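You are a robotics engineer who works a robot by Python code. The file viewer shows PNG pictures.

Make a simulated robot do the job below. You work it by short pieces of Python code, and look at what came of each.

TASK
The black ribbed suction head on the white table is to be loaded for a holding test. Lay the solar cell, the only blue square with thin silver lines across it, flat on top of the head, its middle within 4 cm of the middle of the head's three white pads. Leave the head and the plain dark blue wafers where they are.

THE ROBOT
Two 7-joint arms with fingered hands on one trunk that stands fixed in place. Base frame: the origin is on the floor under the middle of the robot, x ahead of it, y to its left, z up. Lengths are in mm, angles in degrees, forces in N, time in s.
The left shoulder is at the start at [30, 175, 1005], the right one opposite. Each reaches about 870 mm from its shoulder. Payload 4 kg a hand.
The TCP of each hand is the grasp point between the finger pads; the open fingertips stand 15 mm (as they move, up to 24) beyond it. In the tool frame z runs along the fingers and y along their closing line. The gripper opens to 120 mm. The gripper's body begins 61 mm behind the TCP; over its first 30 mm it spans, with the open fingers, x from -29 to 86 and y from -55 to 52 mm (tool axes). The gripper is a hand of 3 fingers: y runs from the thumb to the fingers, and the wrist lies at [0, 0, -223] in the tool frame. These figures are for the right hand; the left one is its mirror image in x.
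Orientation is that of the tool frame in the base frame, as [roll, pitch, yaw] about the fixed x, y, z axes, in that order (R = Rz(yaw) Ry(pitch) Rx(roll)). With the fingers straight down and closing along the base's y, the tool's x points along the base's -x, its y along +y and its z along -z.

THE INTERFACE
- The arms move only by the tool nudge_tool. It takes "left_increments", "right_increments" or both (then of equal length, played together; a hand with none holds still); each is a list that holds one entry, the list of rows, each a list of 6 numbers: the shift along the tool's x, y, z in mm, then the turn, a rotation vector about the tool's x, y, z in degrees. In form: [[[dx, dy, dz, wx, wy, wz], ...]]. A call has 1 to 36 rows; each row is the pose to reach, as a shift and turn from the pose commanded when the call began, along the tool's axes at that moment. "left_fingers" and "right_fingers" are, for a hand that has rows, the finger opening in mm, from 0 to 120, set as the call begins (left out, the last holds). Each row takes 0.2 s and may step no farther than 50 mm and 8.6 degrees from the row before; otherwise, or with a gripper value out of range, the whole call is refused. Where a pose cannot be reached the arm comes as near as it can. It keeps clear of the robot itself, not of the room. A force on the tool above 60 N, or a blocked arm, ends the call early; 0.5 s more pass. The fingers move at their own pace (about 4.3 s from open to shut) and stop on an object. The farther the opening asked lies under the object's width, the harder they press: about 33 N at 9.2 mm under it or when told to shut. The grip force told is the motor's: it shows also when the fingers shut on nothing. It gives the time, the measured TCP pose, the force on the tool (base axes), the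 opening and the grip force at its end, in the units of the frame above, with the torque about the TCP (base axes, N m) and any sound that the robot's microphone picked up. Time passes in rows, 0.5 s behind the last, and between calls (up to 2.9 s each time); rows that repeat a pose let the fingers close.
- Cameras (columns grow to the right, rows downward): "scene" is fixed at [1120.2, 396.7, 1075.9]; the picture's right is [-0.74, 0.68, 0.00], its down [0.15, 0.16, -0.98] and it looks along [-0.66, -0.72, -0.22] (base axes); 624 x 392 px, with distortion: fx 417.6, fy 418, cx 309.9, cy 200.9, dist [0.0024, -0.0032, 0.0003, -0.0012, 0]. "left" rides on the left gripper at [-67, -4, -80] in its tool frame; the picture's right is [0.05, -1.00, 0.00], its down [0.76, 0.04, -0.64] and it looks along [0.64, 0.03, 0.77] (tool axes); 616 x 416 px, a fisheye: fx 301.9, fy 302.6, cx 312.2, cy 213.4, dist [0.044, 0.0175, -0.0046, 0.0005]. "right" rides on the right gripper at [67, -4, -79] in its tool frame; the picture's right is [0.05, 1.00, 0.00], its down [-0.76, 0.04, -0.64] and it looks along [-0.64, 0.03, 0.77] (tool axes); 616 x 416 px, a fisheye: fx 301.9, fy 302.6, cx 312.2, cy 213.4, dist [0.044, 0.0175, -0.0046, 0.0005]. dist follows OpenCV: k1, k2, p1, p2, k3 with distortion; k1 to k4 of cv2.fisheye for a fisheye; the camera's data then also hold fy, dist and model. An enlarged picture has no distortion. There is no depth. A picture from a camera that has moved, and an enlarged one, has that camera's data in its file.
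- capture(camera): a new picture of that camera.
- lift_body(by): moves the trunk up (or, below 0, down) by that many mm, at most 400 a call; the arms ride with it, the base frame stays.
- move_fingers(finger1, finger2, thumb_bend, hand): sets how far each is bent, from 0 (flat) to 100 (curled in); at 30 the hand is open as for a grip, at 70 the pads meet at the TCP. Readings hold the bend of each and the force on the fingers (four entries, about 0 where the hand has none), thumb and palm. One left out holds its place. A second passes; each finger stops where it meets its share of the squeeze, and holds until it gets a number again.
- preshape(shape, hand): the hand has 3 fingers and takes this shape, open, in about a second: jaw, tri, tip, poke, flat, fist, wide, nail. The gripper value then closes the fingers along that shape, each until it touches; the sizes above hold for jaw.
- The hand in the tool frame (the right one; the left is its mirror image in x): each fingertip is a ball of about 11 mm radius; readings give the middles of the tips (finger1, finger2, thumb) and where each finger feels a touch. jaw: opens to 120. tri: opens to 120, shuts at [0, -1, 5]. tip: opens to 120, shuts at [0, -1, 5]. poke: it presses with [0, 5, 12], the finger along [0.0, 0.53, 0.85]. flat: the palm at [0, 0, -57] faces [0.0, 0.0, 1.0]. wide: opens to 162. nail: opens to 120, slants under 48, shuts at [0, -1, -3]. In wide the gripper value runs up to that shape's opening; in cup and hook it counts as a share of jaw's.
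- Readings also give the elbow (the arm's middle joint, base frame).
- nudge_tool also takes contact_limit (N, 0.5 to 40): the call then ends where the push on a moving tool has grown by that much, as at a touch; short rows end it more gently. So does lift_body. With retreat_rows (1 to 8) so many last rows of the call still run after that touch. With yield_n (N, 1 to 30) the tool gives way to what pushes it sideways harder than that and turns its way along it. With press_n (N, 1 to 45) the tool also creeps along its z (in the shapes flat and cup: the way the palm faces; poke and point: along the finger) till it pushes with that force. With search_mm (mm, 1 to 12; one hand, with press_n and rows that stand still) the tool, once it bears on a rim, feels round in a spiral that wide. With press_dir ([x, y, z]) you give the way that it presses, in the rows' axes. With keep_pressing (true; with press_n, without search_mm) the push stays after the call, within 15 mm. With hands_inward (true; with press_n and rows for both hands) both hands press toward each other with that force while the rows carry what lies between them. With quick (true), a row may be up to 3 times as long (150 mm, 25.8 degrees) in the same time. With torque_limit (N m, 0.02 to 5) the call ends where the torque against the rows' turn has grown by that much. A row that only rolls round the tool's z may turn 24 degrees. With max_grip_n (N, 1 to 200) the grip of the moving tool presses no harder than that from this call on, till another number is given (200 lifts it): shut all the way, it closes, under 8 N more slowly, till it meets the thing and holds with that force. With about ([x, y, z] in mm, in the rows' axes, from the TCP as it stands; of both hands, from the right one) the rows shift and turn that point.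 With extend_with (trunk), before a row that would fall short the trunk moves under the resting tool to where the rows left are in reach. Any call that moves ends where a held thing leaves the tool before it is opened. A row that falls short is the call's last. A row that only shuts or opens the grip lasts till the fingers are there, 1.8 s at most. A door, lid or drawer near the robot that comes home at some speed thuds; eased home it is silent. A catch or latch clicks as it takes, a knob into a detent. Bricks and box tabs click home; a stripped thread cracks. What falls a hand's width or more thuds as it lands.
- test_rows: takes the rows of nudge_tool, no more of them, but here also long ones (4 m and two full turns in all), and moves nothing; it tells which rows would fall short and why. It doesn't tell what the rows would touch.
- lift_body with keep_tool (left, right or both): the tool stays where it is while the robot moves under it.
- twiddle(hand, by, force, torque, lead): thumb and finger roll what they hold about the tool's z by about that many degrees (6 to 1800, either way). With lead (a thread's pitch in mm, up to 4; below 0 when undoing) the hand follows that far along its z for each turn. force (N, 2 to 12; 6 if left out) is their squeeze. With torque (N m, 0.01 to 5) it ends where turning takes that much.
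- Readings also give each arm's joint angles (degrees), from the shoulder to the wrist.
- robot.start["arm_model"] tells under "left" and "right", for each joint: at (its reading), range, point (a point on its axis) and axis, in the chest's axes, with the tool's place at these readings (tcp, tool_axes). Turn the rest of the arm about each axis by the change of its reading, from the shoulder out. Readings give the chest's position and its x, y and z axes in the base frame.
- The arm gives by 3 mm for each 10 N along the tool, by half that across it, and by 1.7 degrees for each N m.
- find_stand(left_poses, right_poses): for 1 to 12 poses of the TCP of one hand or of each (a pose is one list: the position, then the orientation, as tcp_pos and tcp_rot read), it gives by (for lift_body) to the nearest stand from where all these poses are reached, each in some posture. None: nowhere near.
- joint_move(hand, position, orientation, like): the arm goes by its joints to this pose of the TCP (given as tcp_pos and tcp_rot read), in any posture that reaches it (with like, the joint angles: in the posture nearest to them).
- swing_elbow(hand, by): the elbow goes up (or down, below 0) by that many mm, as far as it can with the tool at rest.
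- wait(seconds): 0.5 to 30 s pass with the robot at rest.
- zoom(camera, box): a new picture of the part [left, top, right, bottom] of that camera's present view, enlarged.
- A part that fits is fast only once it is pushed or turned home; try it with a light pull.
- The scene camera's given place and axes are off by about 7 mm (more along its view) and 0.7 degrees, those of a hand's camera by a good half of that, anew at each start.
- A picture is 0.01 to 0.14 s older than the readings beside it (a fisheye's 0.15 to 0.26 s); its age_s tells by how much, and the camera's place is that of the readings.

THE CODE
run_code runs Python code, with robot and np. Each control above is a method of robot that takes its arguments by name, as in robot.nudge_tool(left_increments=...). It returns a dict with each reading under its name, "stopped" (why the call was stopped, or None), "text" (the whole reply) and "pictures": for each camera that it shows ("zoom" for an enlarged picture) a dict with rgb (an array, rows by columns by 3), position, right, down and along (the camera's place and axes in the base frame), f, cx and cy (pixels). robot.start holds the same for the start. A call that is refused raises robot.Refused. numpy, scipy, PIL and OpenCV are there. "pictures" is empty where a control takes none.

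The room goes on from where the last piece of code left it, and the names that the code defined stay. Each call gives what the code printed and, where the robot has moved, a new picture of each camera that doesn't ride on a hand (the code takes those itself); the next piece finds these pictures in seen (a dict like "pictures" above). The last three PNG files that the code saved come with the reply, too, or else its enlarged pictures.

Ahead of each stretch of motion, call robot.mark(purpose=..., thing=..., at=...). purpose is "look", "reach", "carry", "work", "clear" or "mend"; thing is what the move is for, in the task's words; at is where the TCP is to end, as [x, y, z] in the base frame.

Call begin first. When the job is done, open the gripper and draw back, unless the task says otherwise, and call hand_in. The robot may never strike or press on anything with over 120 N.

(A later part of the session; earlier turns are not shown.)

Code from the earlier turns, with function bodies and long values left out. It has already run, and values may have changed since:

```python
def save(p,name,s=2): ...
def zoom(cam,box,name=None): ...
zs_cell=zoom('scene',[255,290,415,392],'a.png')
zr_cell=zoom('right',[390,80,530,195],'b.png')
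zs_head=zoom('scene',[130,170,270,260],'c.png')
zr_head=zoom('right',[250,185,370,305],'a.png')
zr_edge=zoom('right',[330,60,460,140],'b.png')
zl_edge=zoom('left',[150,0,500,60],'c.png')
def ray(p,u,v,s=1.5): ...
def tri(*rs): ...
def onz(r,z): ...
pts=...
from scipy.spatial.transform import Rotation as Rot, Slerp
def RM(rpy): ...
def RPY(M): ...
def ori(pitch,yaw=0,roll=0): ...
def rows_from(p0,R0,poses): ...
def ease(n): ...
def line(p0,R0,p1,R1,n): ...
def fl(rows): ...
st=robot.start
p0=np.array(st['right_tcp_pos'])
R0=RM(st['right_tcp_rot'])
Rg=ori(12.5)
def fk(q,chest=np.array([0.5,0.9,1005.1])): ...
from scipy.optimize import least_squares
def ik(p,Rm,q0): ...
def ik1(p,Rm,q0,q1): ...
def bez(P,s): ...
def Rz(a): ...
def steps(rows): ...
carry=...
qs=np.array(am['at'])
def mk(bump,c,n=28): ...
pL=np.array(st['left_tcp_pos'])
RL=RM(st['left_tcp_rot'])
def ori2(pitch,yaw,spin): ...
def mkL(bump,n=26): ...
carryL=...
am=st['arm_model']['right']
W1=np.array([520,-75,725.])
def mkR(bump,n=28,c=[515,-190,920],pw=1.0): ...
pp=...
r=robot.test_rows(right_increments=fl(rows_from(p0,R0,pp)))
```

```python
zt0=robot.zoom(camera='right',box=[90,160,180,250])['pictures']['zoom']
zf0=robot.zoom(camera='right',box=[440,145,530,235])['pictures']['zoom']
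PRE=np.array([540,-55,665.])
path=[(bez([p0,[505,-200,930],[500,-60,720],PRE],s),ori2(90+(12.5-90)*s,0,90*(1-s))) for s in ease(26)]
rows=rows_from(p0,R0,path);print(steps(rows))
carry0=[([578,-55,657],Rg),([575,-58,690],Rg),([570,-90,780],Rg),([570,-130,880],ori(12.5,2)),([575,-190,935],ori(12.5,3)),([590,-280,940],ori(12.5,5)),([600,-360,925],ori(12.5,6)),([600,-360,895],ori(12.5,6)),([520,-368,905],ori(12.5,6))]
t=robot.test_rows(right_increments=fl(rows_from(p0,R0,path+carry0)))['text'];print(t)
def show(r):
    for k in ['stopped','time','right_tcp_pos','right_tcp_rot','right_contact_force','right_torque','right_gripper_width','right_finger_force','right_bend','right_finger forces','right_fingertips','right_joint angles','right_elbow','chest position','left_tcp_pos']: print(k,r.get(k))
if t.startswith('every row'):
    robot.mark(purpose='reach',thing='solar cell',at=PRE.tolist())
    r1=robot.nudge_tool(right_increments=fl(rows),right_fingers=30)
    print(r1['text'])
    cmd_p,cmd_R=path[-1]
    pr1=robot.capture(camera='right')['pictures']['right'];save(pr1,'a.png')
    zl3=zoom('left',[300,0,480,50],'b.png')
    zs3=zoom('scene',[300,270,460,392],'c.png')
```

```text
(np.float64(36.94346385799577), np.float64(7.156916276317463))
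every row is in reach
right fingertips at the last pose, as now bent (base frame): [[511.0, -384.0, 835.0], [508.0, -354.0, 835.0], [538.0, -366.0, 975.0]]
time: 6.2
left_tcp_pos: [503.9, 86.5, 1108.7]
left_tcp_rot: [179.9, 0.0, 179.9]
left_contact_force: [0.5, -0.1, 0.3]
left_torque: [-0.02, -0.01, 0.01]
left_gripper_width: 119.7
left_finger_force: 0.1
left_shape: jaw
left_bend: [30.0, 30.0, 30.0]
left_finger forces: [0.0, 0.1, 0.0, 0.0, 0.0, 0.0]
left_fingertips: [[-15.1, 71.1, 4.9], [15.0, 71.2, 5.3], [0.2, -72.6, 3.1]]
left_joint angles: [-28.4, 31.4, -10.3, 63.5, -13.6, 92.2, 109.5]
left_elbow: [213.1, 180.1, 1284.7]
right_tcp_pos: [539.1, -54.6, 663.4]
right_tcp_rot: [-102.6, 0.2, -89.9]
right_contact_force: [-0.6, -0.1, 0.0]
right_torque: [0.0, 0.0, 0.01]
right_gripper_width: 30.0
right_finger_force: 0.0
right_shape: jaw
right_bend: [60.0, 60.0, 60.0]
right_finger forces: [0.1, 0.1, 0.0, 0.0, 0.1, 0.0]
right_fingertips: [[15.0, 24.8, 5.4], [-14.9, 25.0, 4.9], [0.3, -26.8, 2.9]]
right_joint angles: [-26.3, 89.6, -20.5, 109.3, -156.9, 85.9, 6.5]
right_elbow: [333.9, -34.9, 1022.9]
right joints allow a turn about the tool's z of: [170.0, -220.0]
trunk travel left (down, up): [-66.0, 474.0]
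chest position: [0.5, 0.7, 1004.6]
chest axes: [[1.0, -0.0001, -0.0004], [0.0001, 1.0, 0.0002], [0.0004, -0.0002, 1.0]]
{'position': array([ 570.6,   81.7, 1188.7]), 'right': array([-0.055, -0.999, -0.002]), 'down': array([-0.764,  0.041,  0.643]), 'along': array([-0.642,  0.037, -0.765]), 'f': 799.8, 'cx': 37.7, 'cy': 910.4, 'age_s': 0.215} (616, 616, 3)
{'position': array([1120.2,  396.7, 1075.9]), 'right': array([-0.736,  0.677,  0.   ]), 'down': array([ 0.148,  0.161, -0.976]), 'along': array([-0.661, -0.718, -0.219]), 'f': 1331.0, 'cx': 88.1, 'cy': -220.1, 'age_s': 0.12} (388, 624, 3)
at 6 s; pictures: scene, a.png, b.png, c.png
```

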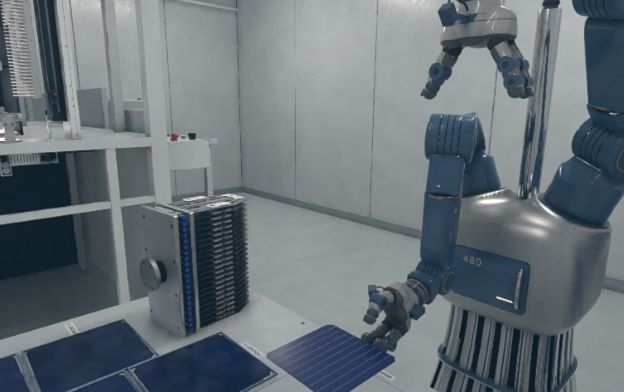

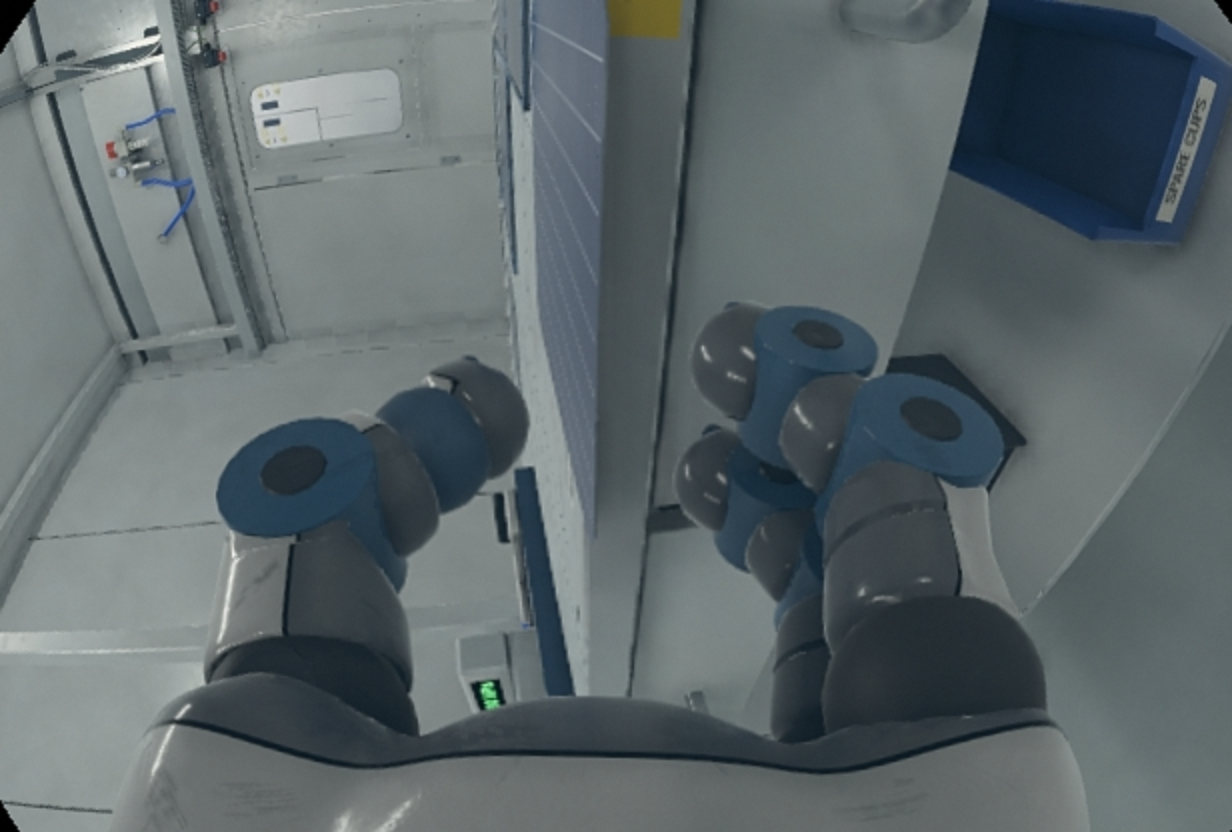

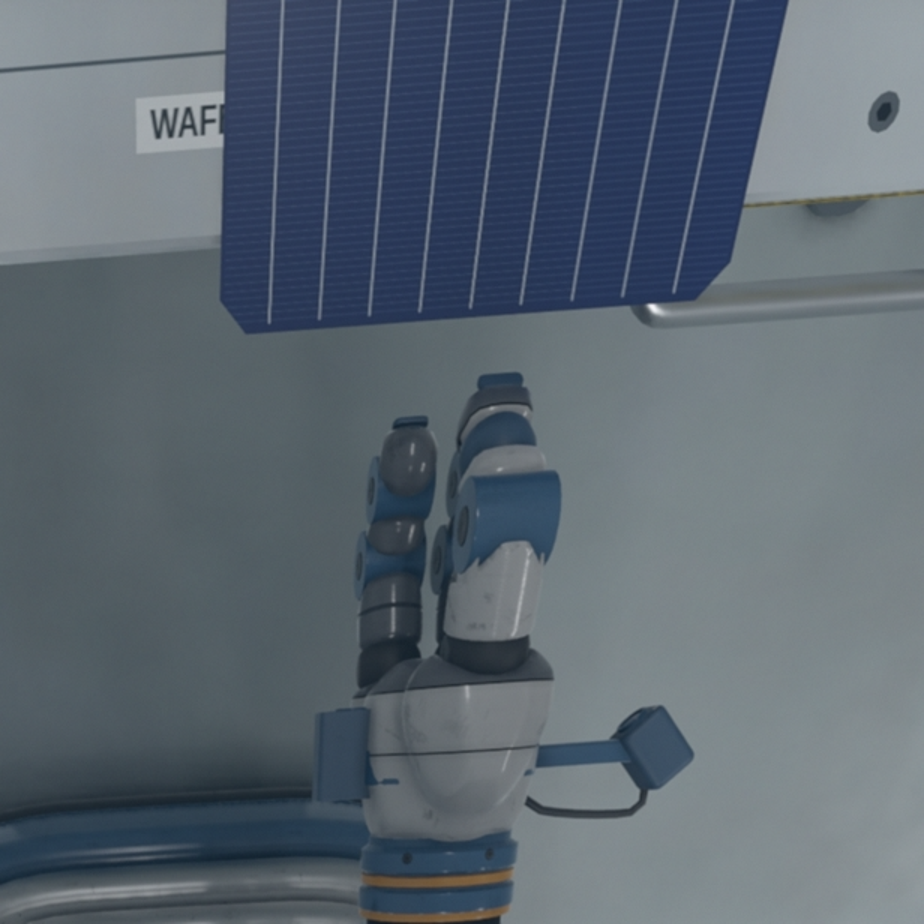

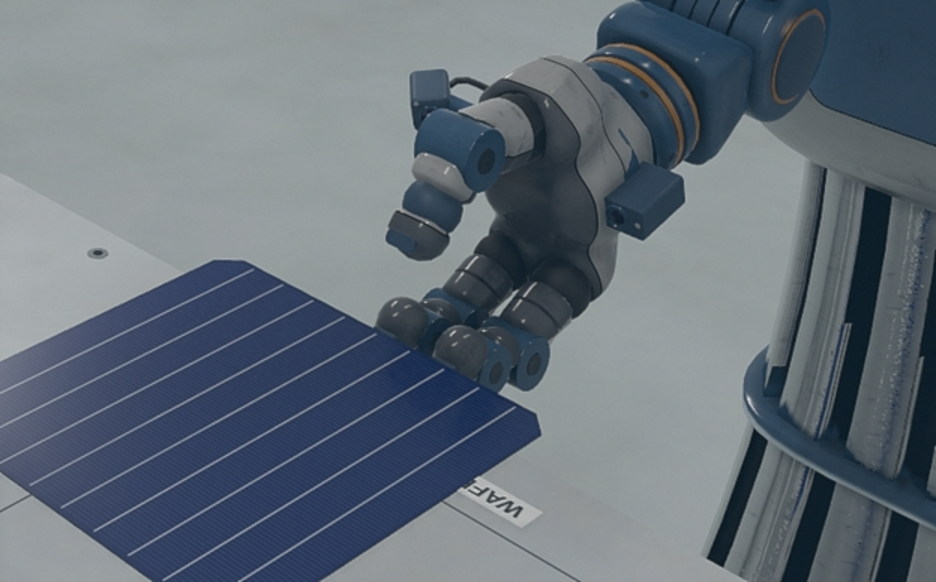

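```python
def test(poses):
    return robot.test_rows(right_increments=fl(rows_from(cmd_p,cmd_R,poses)))['text'].split('\n')[0]
print(test(carry0))
C=np.array([692,-351.])
for yaw in (6,0,-10,-15,-20,-25,-30):
    d=np.array([np.cos(np.radians(yaw)),np.sin(np.radians(yaw))])
    E=np.r_[C-78*d,915]
    G=np.array([580,-55,657.])
    ps=[(G,Rg)]+[(bez([G,G+[-10,0,200],[560,-80,980],E+[-10,100,20],E],s),ori(12.5,yaw*s)) for s in np.linspace(0,1,25)[1:]]+[(E-[0,0,22],ori(12.5,yaw)),(E-[0,0,15]-60*np.r_[d,0],ori(12.5,yaw))]
    print(yaw,test(ps))
zr3=zoom('right',[200,110,400,310],'a.png')
zl4=zoom('left',[350,0,440,20],'b.png')
zs4=zoom('scene',[320,295,415,370],'c.png')
```

```text
right hand would fall short: row 4, 5, 6, 7, 8, 9 (row 4: joint 5 at its end (1 is at the shoulder); short by 66.0 mm and 2.0 degrees; another posture of the arm reaches the last pose; with extend_with the robot looks for a place from which the rows are in reach)
6 right hand would fall short: row 9, 10, 11, 12, 13, 14, 15, 16, 17, 18, 19, 20, 21, 22, 23, 24, 25, 26, 27 (row 9: joint 5 at its end (1 is at the shoulder); short by 20.0 mm and 0.0 degrees; another posture of the arm reaches the last pose; with extend_with the robot looks for a place from which the rows are in reach)
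0 right hand would fall short: row 10, 11, 12, 13, 14, 15, 16, 17, 18, 19, 20, 21, 22, 23, 24, 25, 26, 27 (row 10: joint 5 at its end (1 is at the shoulder); short by 12.0 mm and 0.0 degrees; another posture of the arm reaches the last pose; with extend_with the robot looks for a place from which the rows are in reach)
-10 right hand would fall short: row 16, 17, 18, 19, 20, 21, 22, 23, 24, 25, 26, 27 (row 16: joint 5 at its end (1 is at the shoulder); short by 12.0 mm and 0.0 degrees; another posture of the arm reaches the last pose; with extend_with the robot looks for a place from which the rows are in reach)
-15 right hand would fall short: row 19, 20, 21, 22, 23, 24, 25, 26, 27 (row 19: joint 5 at its end (1 is at the shoulder); short by 4.0 mm and 0.0 degrees; another posture of the arm reaches the last pose; with extend_with the robot looks for a place from which the rows are in reach)
-20 right hand would fall short: row 23, 24, 25, 26, 27 (row 23: joint 5 at its end (1 is at the shoulder); short by 3.0 mm and 0.0 degrees; another posture of the arm reaches the last pose; with extend_with the robot looks for a place from which the rows are in reach)
-25 every row is in reach
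-30 every row is in reach
{'position': array([ 464.7, -122.8,  683. ]), 'right': array([-0.217, -0.051, -0.975]), 'down': array([-0.639,  0.762,  0.103]), 'along': array([ 0.737,  0.646, -0.198]), 'f': 865.5, 'cx': 347.9, 'cy': 318.9, 'age_s': 0.202} (616, 616, 3)
{'position': array([ 570.6,   81.7, 1188.7]), 'right': array([-0.055, -0.999, -0.002]), 'down': array([-0.764,  0.041,  0.643]), 'along': array([-0.642,  0.037, -0.765]), 'f': 1608.9, 'cx': -229.4, 'cy': 1597.3, 'age_s': 0.215} (616, 616, 3)
{'position': array([1120.2,  396.7, 1075.9]), 'right': array([-0.736,  0.677,  0.   ]), 'down': array([ 0.148,  0.161, -0.976]), 'along': array([-0.661, -0.718, -0.219]), 'f': 2165.2, 'cx': 13.0, 'cy': -487.4, 'age_s': 0.12} (388, 624, 3)
at 6 s; pictures: scene, a.png, b.png, c.png
```

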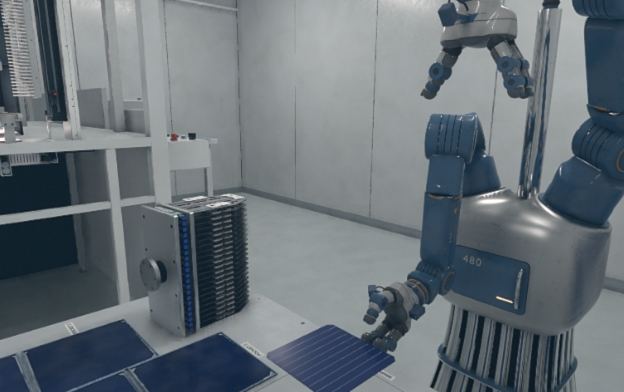

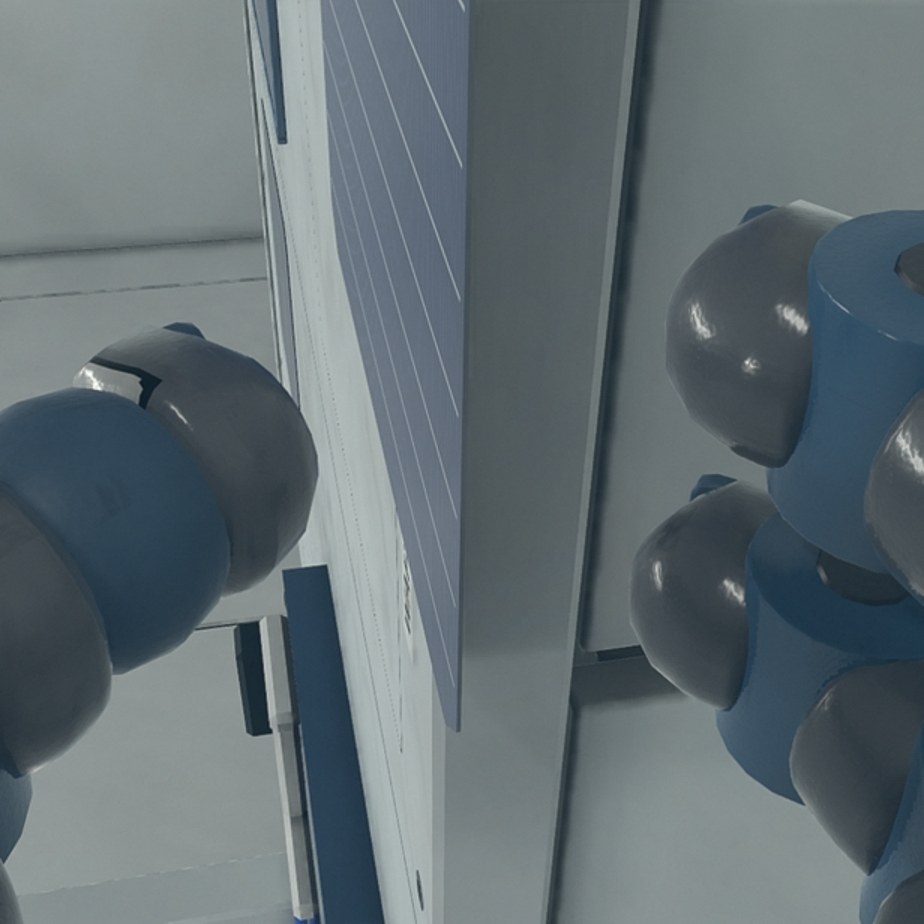

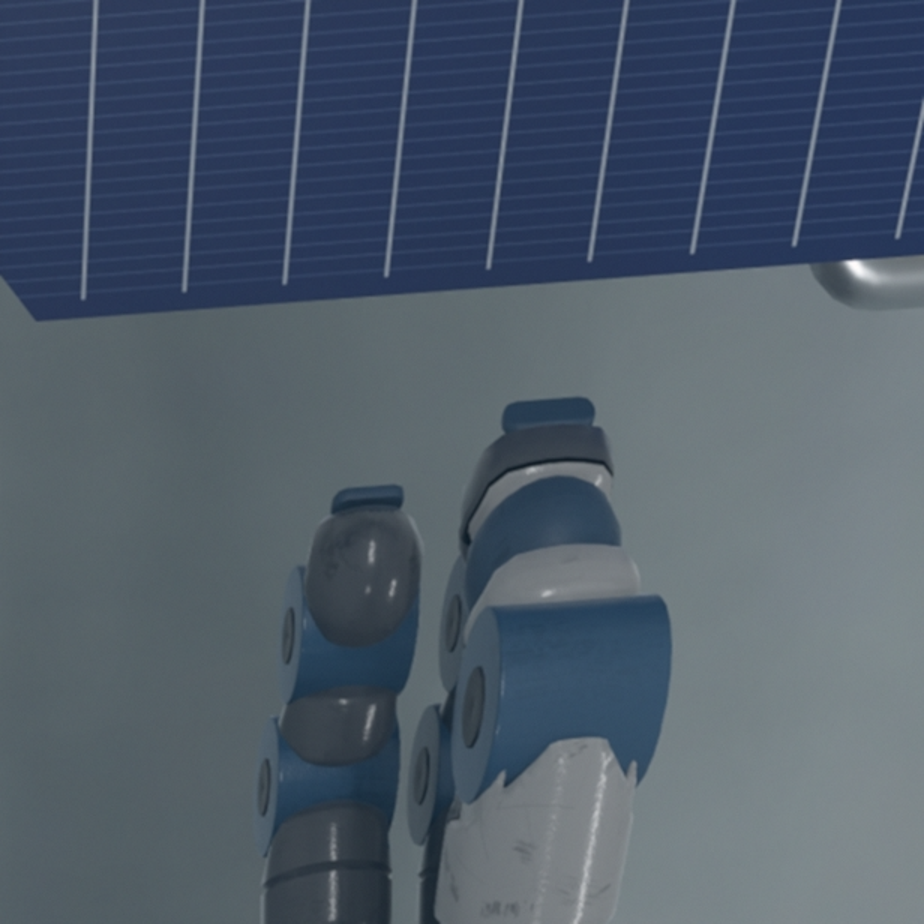

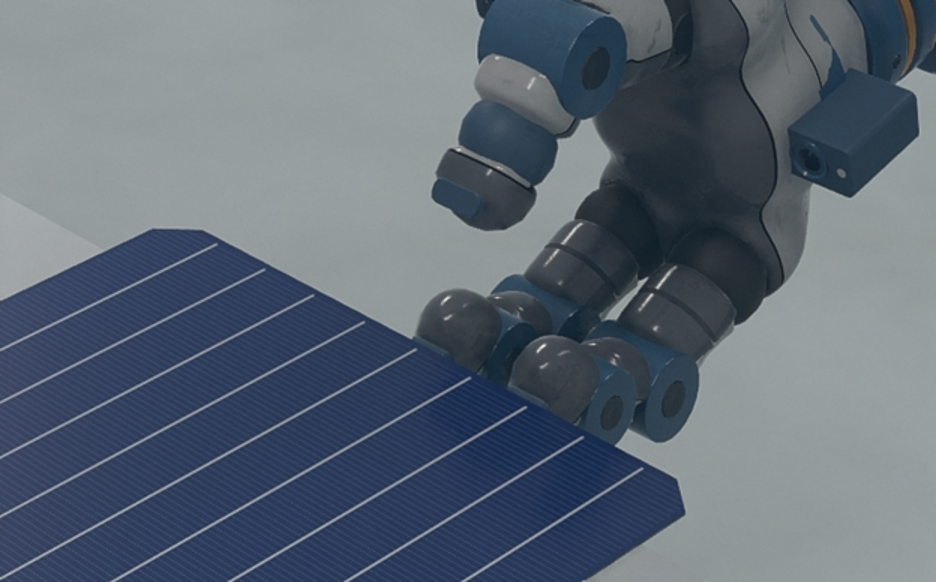

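```python
def tips(r):
    return (np.array(r['right_tcp_pos'])+np.array(r['right_fingertips'])@RM(r['right_tcp_rot']).T)
print(tips(r1))
def proj(p,P,s=1.5):
    d=np.array(P)-p['position'];z=d@p['along']
    return ((p['f']*(d@p['right'])/z+p['cx']+.5)*s-.5,(p['f']*(d@p['down'])/z+p['cy']+.5)*s-.5)
for nm,p in (('r',zr3),('l',zl4),('s',zs4)):
    print(nm,[np.round(proj(p,t)) for t in tips(r1)],[round(11*1.5*p['f']/((t-p['position'])@p['along'])) for t in tips(r1)])
print('L finger nail',onz(ray(zl4,368,486),637),'ball front',onz(ray(zl4,368,510),638),'thumb nail',onz(ray(zl4,548,398),686))
print('L cell edge',onz(ray(zl4,370,294),656),onz(ray(zl4,600,277),656))
print('L table top edge',onz(ray(zl3,215,236),655),'low',onz(ray(zl3,215,249),630),onz(ray(zl3,750,203),652),onz(ray(zl3,750,208),632))
# busbar ends in three cameras
Ls=[(83,299),(185,292),(285,284),(387,276),(489,269),(590,261),(693,253),(795,246),(898,238)]
Ss=[(642,468),(583,437),(526,407),(470,378),(416,350),(364,322),(314,295),(265,269),(217,244)]
Rs=[(456,686),(457,605),(458,518),(459,417),(460,301),(462,167),(464,10)]
for i in range(7):
    a,b,c=ray(zl4,*Ls[i]),ray(zs4,*Ss[i]),ray(zr3,*Rs[i])
    print(i,*tri(a,b),*tri(a,c),*tri(a,b,c))
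print('thumb nail',tri(ray(zl4,548,400),ray(zs4,452,210)),tri(ray(zl4,548,400),ray(zr3,200,345)))
for yaw in (-84,-80):
  for C in (np.array([697,-351.]),np.array([689,-352.]),np.array([683,-353.])):
    d=np.array([np.cos(np.radians(yaw)),np.sin(np.radians(yaw))])
    E=np.r_[C-80*d,915]
    ps=[(G,Rg)]+[(bez([G,G+[0,0,200],[640,-80,980],E+[-10,100,20],E],s),ori(12.5,yaw*min(1,s*1.3))) for s in np.linspace(0,1,25)[1:]]+[(E-[0,0,22],ori(12.5,yaw)),(E-[0,0,15]-60*np.r_[d,0],ori(12.5,yaw))]
    print(yaw,C,test(ps))
```

```text
[[538.986 -69.512 637.967]
 [538.402 -39.612 637.985]
 [547.777 -54.974 688.921]]
r [array([853., 326.]), array([784., 608.]), array([181., 468.])] [146, 122, 137]
l [array([506., 536.]), array([339., 551.]), array([509., 491.])] [61, 61, 68]
s [array([465., 330.]), array([561., 378.]), array([494., 177.])] [44, 45, 45]
L finger nail [547.5 -43.9 637. ] ball front [544.1 -44.1 638. ] thumb nail [559.1 -60.  686. ]
L cell edge [573.6 -36.5 656. ] [573.6 -74.3 656. ]
L table top edge [598.   29.7 655. ] low [596.   27.2 630. ] [ 596.4 -142.2  652. ] [ 596.2 -150.9  632. ]
0 [575.4  11.1 653.8] [0.3, 0.3] [576.1  11.2 660. ] [0.8, 0.8] [577.1  12.2 657.9] [1.7, 2.5, 2.1]
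1 [575.3  -5.7 653.7] [0.5, 0.5] [575.7  -5.3 660.3] [0.4, 0.4] [576.9  -4.3 658.1] [1.7, 2.7, 2.1]
2 [575.4 -22.2 653.8] [0.5, 0.5] [575.4 -21.2 660.7] [0.2, 0.2] [576.7 -20.4 658.3] [1.8, 2.8, 2.2]
3 [575.4 -39.  653.8] [0.6, 0.6] [575.1 -37.1 661.2] [0.9, 0.9] [576.6 -36.6 658.6] [2.1, 3.0, 2.6]
4 [575.3 -55.8 653.7] [0.7, 0.7] [574.7 -53.  661.7] [1.5, 1.5] [576.6 -52.6 658.9] [2.5, 3.3, 3.1]
5 [575.4 -72.3 654. ] [0.7, 0.7] [574.6 -68.5 662.1] [2.2, 2.2] [576.7 -68.4 659.3] [3.0, 3.3, 3.5]
6 [575.4 -88.9 654.2] [0.8, 0.8] [574.5 -84.  662.6] [3.0, 3.0] [576.9 -84.1 659.8] [3.7, 3.4, 4.1]
thumb nail (array([558.3, -60.3, 682.3]), [0.9, 0.9]) (array([558.7, -59.6, 686.7]), [0.3, 0.3])
-84 [ 697. -351.] right hand would fall short: row 20, 21, 22, 23, 24, 25, 26, 27 (row 20: the arm is stretched; short by 14.0 mm and 2.0 degrees; no clear posture reaches the last pose from here; it does with the tool turned by [0.0, -3.0, 15.0] degrees about the base axes; with extend_with the robot looks for a place from which the rows are in reach)
-84 [ 689. -352.] right hand would fall short: row 27 (row 27: the arm is stretched; short by 20.0 mm and 0.0 degrees; the last pose is in reach with the trunk moved by -50.0 mm; with extend_with the robot looks for a place from which the rows are in reach)
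-84 [ 683. -353.] every row is in reach
-80 [ 697. -351.] every row is in reach
-80 [ 689. -352.] every row is in reach
-80 [ 683. -353.] every row is in reach
at 6 s; pictures: scene
```

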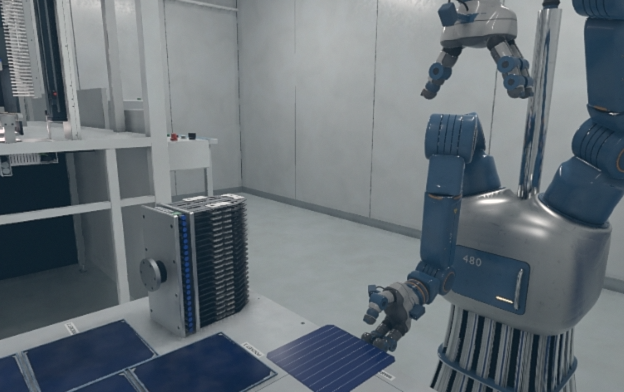

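```python
camof={id(zs_cell):'s',id(zs_head):'s',id(zs4):'s',id(zs3):'s',id(zr_cell):'r',id(zr_head):'r',id(zr_edge):'r',id(zr3):'r',id(zl_edge):'l',id(zl4):'l',id(zl3):'l'}
obs={k:list(v) for k,v in pts.items()}
R0s=[(660,333),(614,331),(568,329),(522,327),(475,325),(429,322),(382,320),(336,318),(289,316)]
for i in range(9):
    obs['bus%d'%i]=[(zl4,*Ls[i]),(zs4,*Ss[i]),(zr_cell,*R0s[i])]+([(zr3,*Rs[i])] if i<7 else [])
obs['nearL_front']+= [(zr3,459,731),(zl4,36,321),(zs4,677,479)]
obs['nearL_side']+= [(zr3,445,725),(zs4,686,514)]
T=tips(r1)
known=[(T[0],zs4,458,331,6),(T[1],zs4,554,378,6),(T[2],zs4,490,183,8),(T[1],zl4,365,570,6),(T[2],zl4,537,505,12),(T[0],zr3,825,336,20),(T[1],zr3,758,597,20),(T[2],zr3,178,460,20)]
def cam(p,e):
    A=np.array([p['right'],p['down'],p['along']]).T
    q=dict(p);q['position']=p['position']+A@e[:3];B=A@Rot.from_rotvec(e[3:],degrees=True).as_matrix()
    q['right'],q['down'],q['along']=B.T;return q
def BA(obs,known,flat):
    names=list(obs);X0=np.array([tri(*[ray(*a) for a in obs[n]])[0] for n in names])
    def f(x):
        E=dict(zip('srl',x[:18].reshape(3,6)));X=x[18:].reshape(-1,3);res=[]
        res+=list(E['s']/[5,5,9,.5,.5,.5])+list(E['r']/[3,3,4,.3,.3,.3])+list(E['l']/[3,3,4,.3,.3,.3])
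        cc={}
        def c(p):
            if id(p) not in cc: cc[id(p)]=cam(p,E[camof[id(p)]])
            return cc[id(p)]
        for n,P in zip(names,X):
            for p,u,v in obs[n]:
                sg=np.hypot(1.2,0.4*1.5*p['f']/np.linalg.norm(P-p['position']))
                res+=list((np.array(proj(c(p),P))-[u,v])/sg)
        for P,p,u,v,sg in known: res+=list((np.array(proj(c(p),P))-[u,v])/sg)
        for grp in flat:
            zz=np.array([X[names.index(n),2] for n in grp]);res+=list((zz-zz.mean())/0.2)
        return np.array(res)
    s=least_squares(f,np.r_[np.zeros(18),X0.ravel()])
    print('rms',np.sqrt((s.fun**2).mean()),np.abs(s.fun).max())
    return dict(zip('srl',s.x[:18].reshape(3,6))),dict(zip(names,s.x[18:].reshape(-1,3)))
flat=[[n for n in obs if n[:3] in('bus','nea','far')],['holeL','holeR','slotL','slotR'],['boltL','boltR','bolt2L','bolt2R']]
E_,X_=BA(obs,known,flat)
print(E_)
for n in X_: print(n,X_[n].round(1))
for P,p,u,v,sg in known: print(np.round(np.array(proj(cam(p,E_[camof[id(p)]]),P))-[u,v]))
cl=cam(zl4,E_['l']);cl3=cam(zl3,E_['l'])
print('nail',onz(ray(cl,368,486),637),'table',onz(ray(cl3,215,236),657),onz(ray(cl3,215,249),632))
ch=cam(zr_head,E_['r']);zp=X_['holeL'][2]
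for n,u,v in [('padF',431,183),('padR',238,487),('padL',681,468),('sideL',772,320),('sideL2',741,690),('sideR',128,355),('sideR2',224,712),('tipL',610,100),('tipR',240,118),('flL',780,706),('flR',188,727)]: print(n,onz(ray(ch,u,v),zp if n[:3] in('pad','flL','flR') else zp-3))
```

```text
rms 0.42789602852928516 3.004856933984015
{'s': array([ -0.972,  -3.408, -12.018,   0.013,  -0.115,  -0.438]), 'r': array([  2.244,   0.023, -12.019,   0.107,   0.078,   0.277]), 'l': array([-3.313, -0.249, -2.578,  0.139, -0.082, -0.225])}
screwR [ 618.7 -170.3  657.6]
screwL [617.5 131.3 657. ]
nearR_side [ 586.  -133.4  658. ]
nearR_front [ 577.5 -124.   658.1]
nearL_front [576.7  24.  658. ]
nearL_side [585.7  33.2 658. ]
farR_side [ 735.2 -132.9  658. ]
farR_back [ 744.  -124.1  658. ]
label [621.9  60.2 657.8]
holeL [ 732.7 -306.2  894.5]
holeR [ 741.1 -386.   894.6]
slotL [ 651.5 -343.4  894.6]
slotR [ 654.  -367.3  894.5]
boltL [ 789.8 -287.9  894.6]
boltR [ 801.9 -391.7  894.5]
bolt2L [ 821.8 -284.4  894.5]
bolt2R [ 833.6 -388.2  894.5]
bus0 [579.1  16.2 658. ]
bus1 [579.1  -0.6 658. ]
bus2 [579.2 -17.  658.1]
bus3 [579.3 -33.7 658.1]
bus4 [579.4 -50.4 658.1]
bus5 [579.4 -67.  658.1]
bus6 [579.5 -83.6 658.1]
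bus7 [ 579.5 -100.2  658.1]
bus8 [ 579.6 -116.9  658.1]
[3. 2.]
[1. 2.]
[ 1. -1.]
[-2.  5.]
[-4. 11.]
[-37.   8.]
[-22.  -0.]
[11. 13.]
nail [551.2 -39.1 637. ] table [601.5  34.9 657. ] [599.6  32.4 632. ]
padF [ 655.1 -355.3  894.5]
padR [ 727.6 -387.6  894.5]
padL [ 719.  -307.9  894.5]
sideL [ 685.  -295.7  891.5]
sideL2 [ 785.1 -288.4  891.5]
sideR [ 698.5 -406.3  891.5]
sideR2 [ 796.9 -391.9  891.5]
tipL [ 639.4 -327.6  891.5]
tipR [ 645.7 -386.   891.5]
flL [ 786.  -280.7  894.5]
flR [ 798.2 -398.9  894.5]
at 6 s; pictures: none, as the robot has not moved
```

```python
def go(poses,**kw):
    global cmd_p,cmd_R
    r=robot.nudge_tool(right_increments=fl(rows_from(cmd_p,cmd_R,poses)),**kw)
    if r['stopped']: cmd_p,cmd_R=np.array(r['right_tcp_pos']),RM(r['right_tcp_rot'])
    else: cmd_p,cmd_R=np.array(poses[-1][0],float),poses[-1][1]
    print('\n'.join(l for l in r['text'].split('\n') if not l.startswith('left')));print('stopped',r['stopped'])
    return r
G=cmd_p+[39.5,-3.5,-6]
robot.mark(purpose='reach',thing='solar cell',at=G.tolist())
r2=go([(bez([cmd_p,G-[20,0,0],G],s),Rg) for s in ease(9)],right_fingers=16,contact_limit=3,max_grip_n=6)
print(tips(r2))
zr5=zoom('right',[230,130,400,300],'a.png')
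zl5=zoom('left',[330,0,440,10],'b.png')
zs5=zoom('scene',[310,295,405,370],'c.png')
```

```text
time: 8.5
right_tcp_pos: [578.6, -58.2, 658.8]
right_tcp_rot: [-102.6, 0.2, -89.9]
right_contact_force: [0.3, 0.0, 0.1]
right_torque: [0.0, 0.02, 0.01]
right_gripper_width: 17.2
right_finger_force: 0.0
right_shape: jaw
right_bend: [65.0, 65.0, 65.0]
right_finger forces: [0.0, 0.0, 0.0, 0.0, 0.1, 0.0]
right_fingertips: [[15.1, 19.2, 3.8], [-15.7, 18.9, 3.1], [-0.6, -20.1, 3.1]]
right_joint angles: [-27.2, 92.0, -25.1, 101.2, -156.7, 78.1, 8.5]
right_elbow: [332.4, -30.7, 1015.4]
right joints allow a turn about the tool's z of: [170.0, -220.0]
trunk travel left (down, up): [-66.0, 474.0]
chest position: [0.7, 0.7, 1007.8]
chest axes: [[1.0, -0.0001, -0.0004], [0.0001, 1.0, 0.0], [0.0004, 0.0, 1.0]]
stopped None
[[578.146 -73.232 639.181]
 [577.475 -42.435 639.734]
 [586.009 -57.653 677.742]]
{'position': array([ 504.2, -125.1,  678.7]), 'right': array([-0.218, -0.052, -0.975]), 'down': array([-0.639,  0.762,  0.103]), 'along': array([ 0.737,  0.645, -0.199]), 'f': 1043.0, 'cx': 297.1, 'cy': 301.8, 'age_s': 0.208} (616, 616, 3)
{'position': array([ 570.6,   82. , 1188.6]), 'right': array([-0.055, -0.999, -0.002]), 'down': array([-0.764,  0.041,  0.643]), 'along': array([-0.642,  0.036, -0.765]), 'f': 1346.5, 'cx': -91.6, 'cy': 1417.7, 'age_s': 0.22} (616, 616, 3)
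{'position': array([1120.2,  396.7, 1075.9]), 'right': array([-0.736,  0.677,  0.   ]), 'down': array([ 0.148,  0.161, -0.976]), 'along': array([-0.661, -0.718, -0.219]), 'f': 2165.2, 'cx': 64.6, 'cy': -487.4, 'age_s': 0.126} (388, 624, 3)
at 9 s; pictures: scene, a.png, b.png, c.png
```

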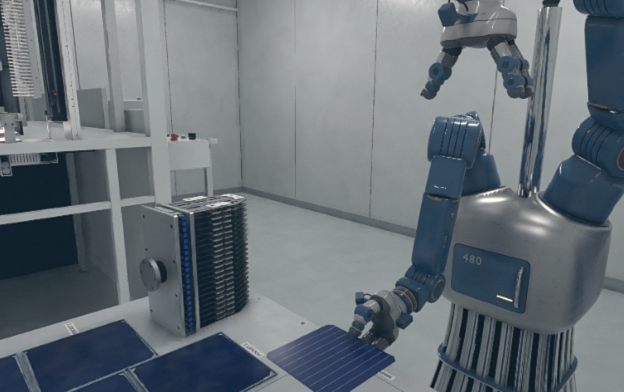

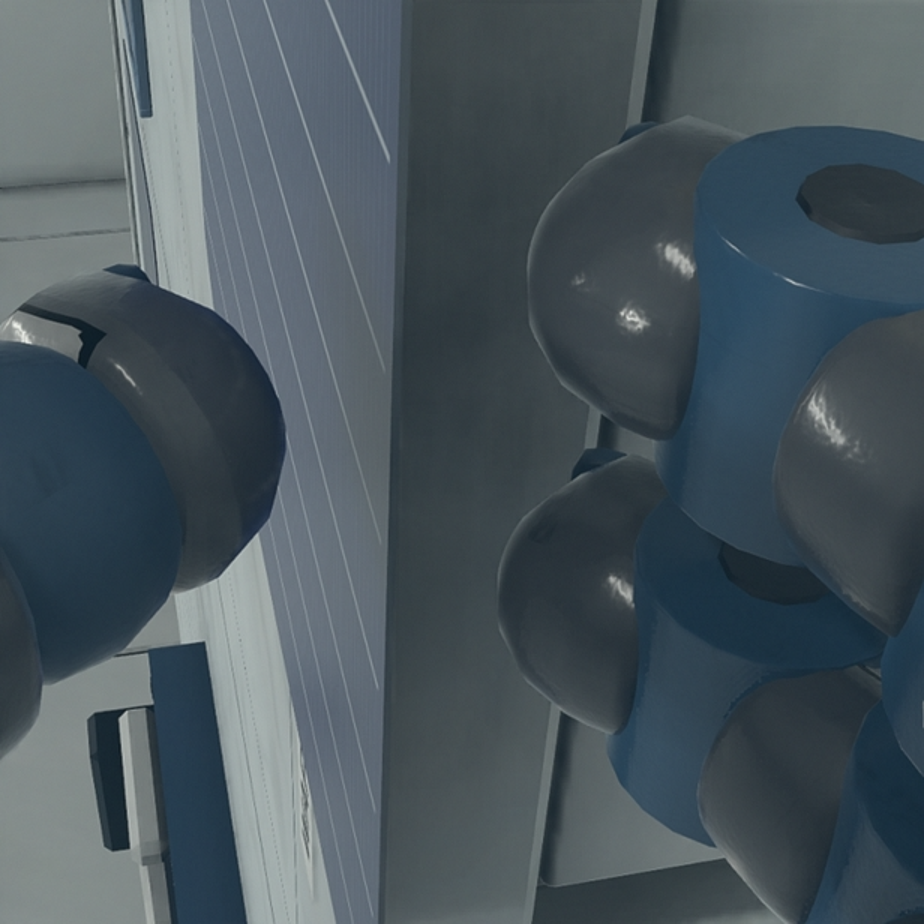

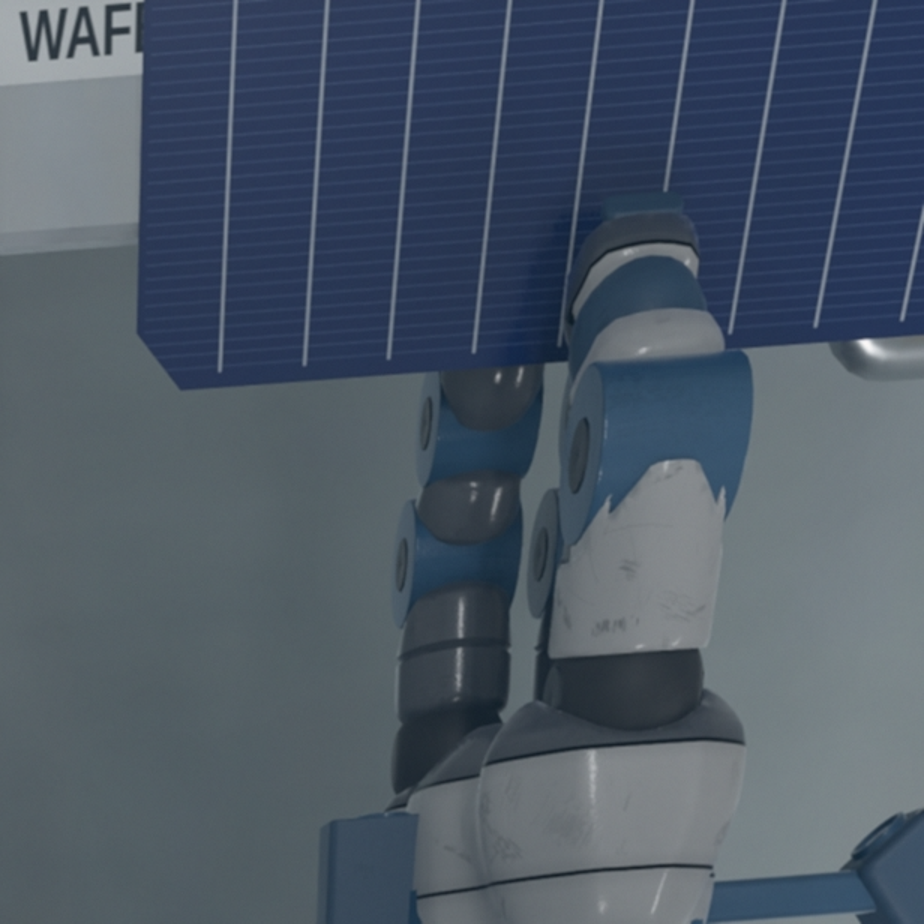

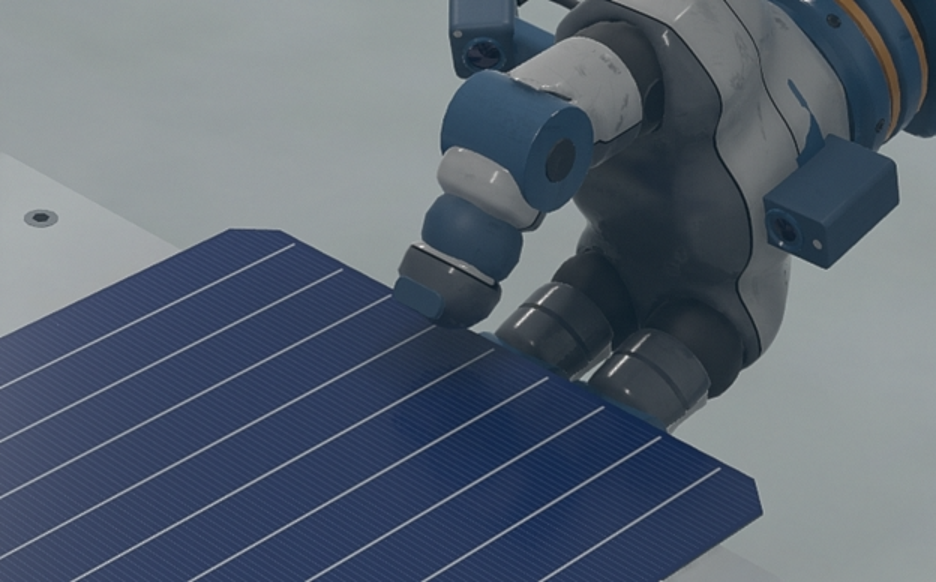

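```python
def onx(r,x):
    o,d=r;return (o+d*(x-o[0])/d[0]).round(1)
c5=cam(zr5,E_['r'])
for u,v in [(389,162),(385,373),(381,545),(378,689),(375,812)]: print(onx(ray(c5,u,v),579.4))
for u,v in [(401,280),(388,590)]: print('edge',onx(ray(c5,u,v),577.1))
cl5=cam(zl5,E_['l'])
print('pad rear now',onz(ray(cl5,492,430),642),'before',onz(ray(cl,362,646),640),'edge',onz(ray(cl5,492,367),658))
Rg2=ori(2)
G2=cmd_p+[3,0,-1]
for pit in (2,-5):
  for yaw,C in ((-83,np.array([692,-351.])),(-81,np.array([694,-351.]))):
    d=np.array([np.cos(np.radians(yaw)),np.sin(np.radians(yaw))]);rt=np.array([d[1],-d[0]])
    E=np.r_[C-78*d+8*rt,915]
    ps=[(G2,Rg2)]+[(bez([G2,G2+[0,0,200],[640,-80,980],E+[-10,100,20],E],s),ori(pit,yaw*min(1,s*1.3))) for s in np.linspace(0,1,25)[1:]]+[(E-[0,0,22],ori(pit,yaw)),(E-[0,0,22]-50*np.r_[d,0],ori(pit,yaw))]
    print(pit,yaw,C,test(ps))
```

```text
[579.4 -83.7 660.8]
[579.4 -67.1 660.7]
[579.4 -50.7 660.6]
[579.4 -34.2 660.5]
[579.4 -17.6 660.4]
edge [577.1 -76.3 660.3]
edge [577.1 -48.1 660.4]
pad rear now [567.1 -42.5 642. ] before [528.  -40.5 640. ] edge [576.9 -37.4 658. ]
2 -83 [ 692. -351.] every row is in reach
2 -81 [ 694. -351.] every row is in reach
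-5 -83 [ 692. -351.] right hand would fall short: row 27 (row 27: the arm is stretched; short by 10.0 mm and 0.0 degrees; the last pose is in reach with the trunk moved by -50.0 mm; with extend_with the robot looks for a place from which the rows are in reach)
-5 -81 [ 694. -351.] every row is in reach
at 9 s; pictures: scene
```

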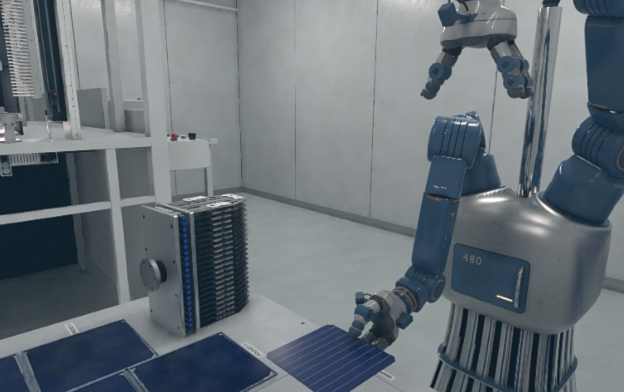

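```python
G2=cmd_p+[3.4,0,0.3]
robot.mark(purpose='reach',thing='solar cell',at=G2.tolist())
r3=go(line(cmd_p,cmd_R,G2,Rg2,4),contact_limit=2.5,max_grip_n=6)
print(tips(r3))
if not r3['stopped'] and np.linalg.norm(r3['right_contact_force'])<1.5:
    r4=go([(G2,Rg2)]*3,right_fingers=0,max_grip_n=6)
    print(tips(r4))
zr6=zoom('right',[230,130,400,300],'a.png')
zl6=zoom('left',[330,0,440,10],'b.png')
zs6=zoom('scene',[255,290,415,392],'c.png')
```

```text
time: 9.7
right_tcp_pos: [584.0, -57.6, 658.5]
right_tcp_rot: [-92.1, 0.0, -89.9]
right_contact_force: [0.4, 0.1, 0.7]
right_torque: [-0.02, -0.03, -0.02]
right_gripper_width: 17.2
right_finger_force: 0.0
right_shape: jaw
right_bend: [65.0, 65.0, 65.0]
right_finger forces: [0.1, 0.1, 0.0, 0.0, 0.0, 0.0]
right_fingertips: [[15.1, 19.2, 3.8], [-15.7, 18.9, 3.1], [-0.6, -20.1, 3.1]]
right_joint angles: [-28.1, 99.6, -28.0, 94.7, -151.5, 86.9, 11.3]
right_elbow: [322.3, -13.1, 973.3]
right joints allow a turn about the tool's z of: [170.0, -200.0]
trunk travel left (down, up): [-66.0, 474.0]
chest position: [-0.6, -0.8, 1004.4]
chest axes: [[1.0, 0.0, -0.0004], [0.0, 1.0, 0.0], [0.0004, 0.0, 1.0]]
stopped None
[[587.12  -72.695 639.174]
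 [586.378 -41.896 639.499]
 [587.833 -56.993 678.473]]
time: 11.3
right_tcp_pos: [582.5, -58.3, 659.3]
right_tcp_rot: [-92.2, 0.0, -89.8]
right_contact_force: [0.4, 0.2, 0.6]
right_mean force: [-1.15, -0.25, 0.05]
right_torque: [0.02, 0.01, 0.02]
right_gripper_width: 0.1
right_finger_force: 6.0
right_shape: jaw
right_bend: [66.0, 66.0, 70.0]
right_finger forces: [3.6, 3.5, 0.1, 0.0, 6.7, 0.1]
right_fingertips: [[14.5, 6.6, 6.2], [-14.9, 5.9, 7.5], [-0.6, -12.3, 3.7]]
right_touch: [[15.3, -0.1, 7.0], [-14.8, -1.7, 6.3], [-0.5, -2.7, 3.6]]
right_joint angles: [-28.2, 99.5, -27.9, 94.9, -151.5, 86.9, 11.3]
right_elbow: [322.3, -13.1, 973.3]
right joints allow a turn about the tool's z of: [170.0, -200.0]
trunk travel left (down, up): [-66.0, 474.0]
chest position: [-0.6, -0.8, 1004.4]
chest axes: [[1.0, 0.0, -0.0004], [0.0, 1.0, 0.0], [0.0004, 0.0, 1.0]]
stopped None
[[588.493 -72.779 652.467]
 [589.716 -43.375 653.116]
 [586.667 -57.685 671.449]]
{'position': array([ 504.4, -125.9,  664.3]), 'right': array([-0.037, -0.055, -0.998]), 'down': array([-0.646,  0.763, -0.018]), 'along': array([ 0.762,  0.644, -0.064]), 'f': 1043.0, 'cx': 297.1, 'cy': 301.8, 'age_s': 0.181} (616, 616, 3)
{'position': array([ 570.6,   82. , 1188.7]), 'right': array([-0.055, -0.999, -0.002]), 'down': array([-0.764,  0.041,  0.643]), 'along': array([-0.642,  0.036, -0.765]), 'f': 1346.5, 'cx': -91.6, 'cy': 1417.7, 'age_s': 0.227} (616, 616, 3)
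{'position': array([1120.2,  396.7, 1075.9]), 'right': array([-0.736,  0.677,  0.   ]), 'down': array([ 0.148,  0.161, -0.976]), 'along': array([-0.661, -0.718, -0.219]), 'f': 1590.9, 'cx': 216.0, 'cy': -338.9, 'age_s': 0.133} (388, 624, 3)
at 11 s; pictures: scene, a.png, b.png, c.png
```

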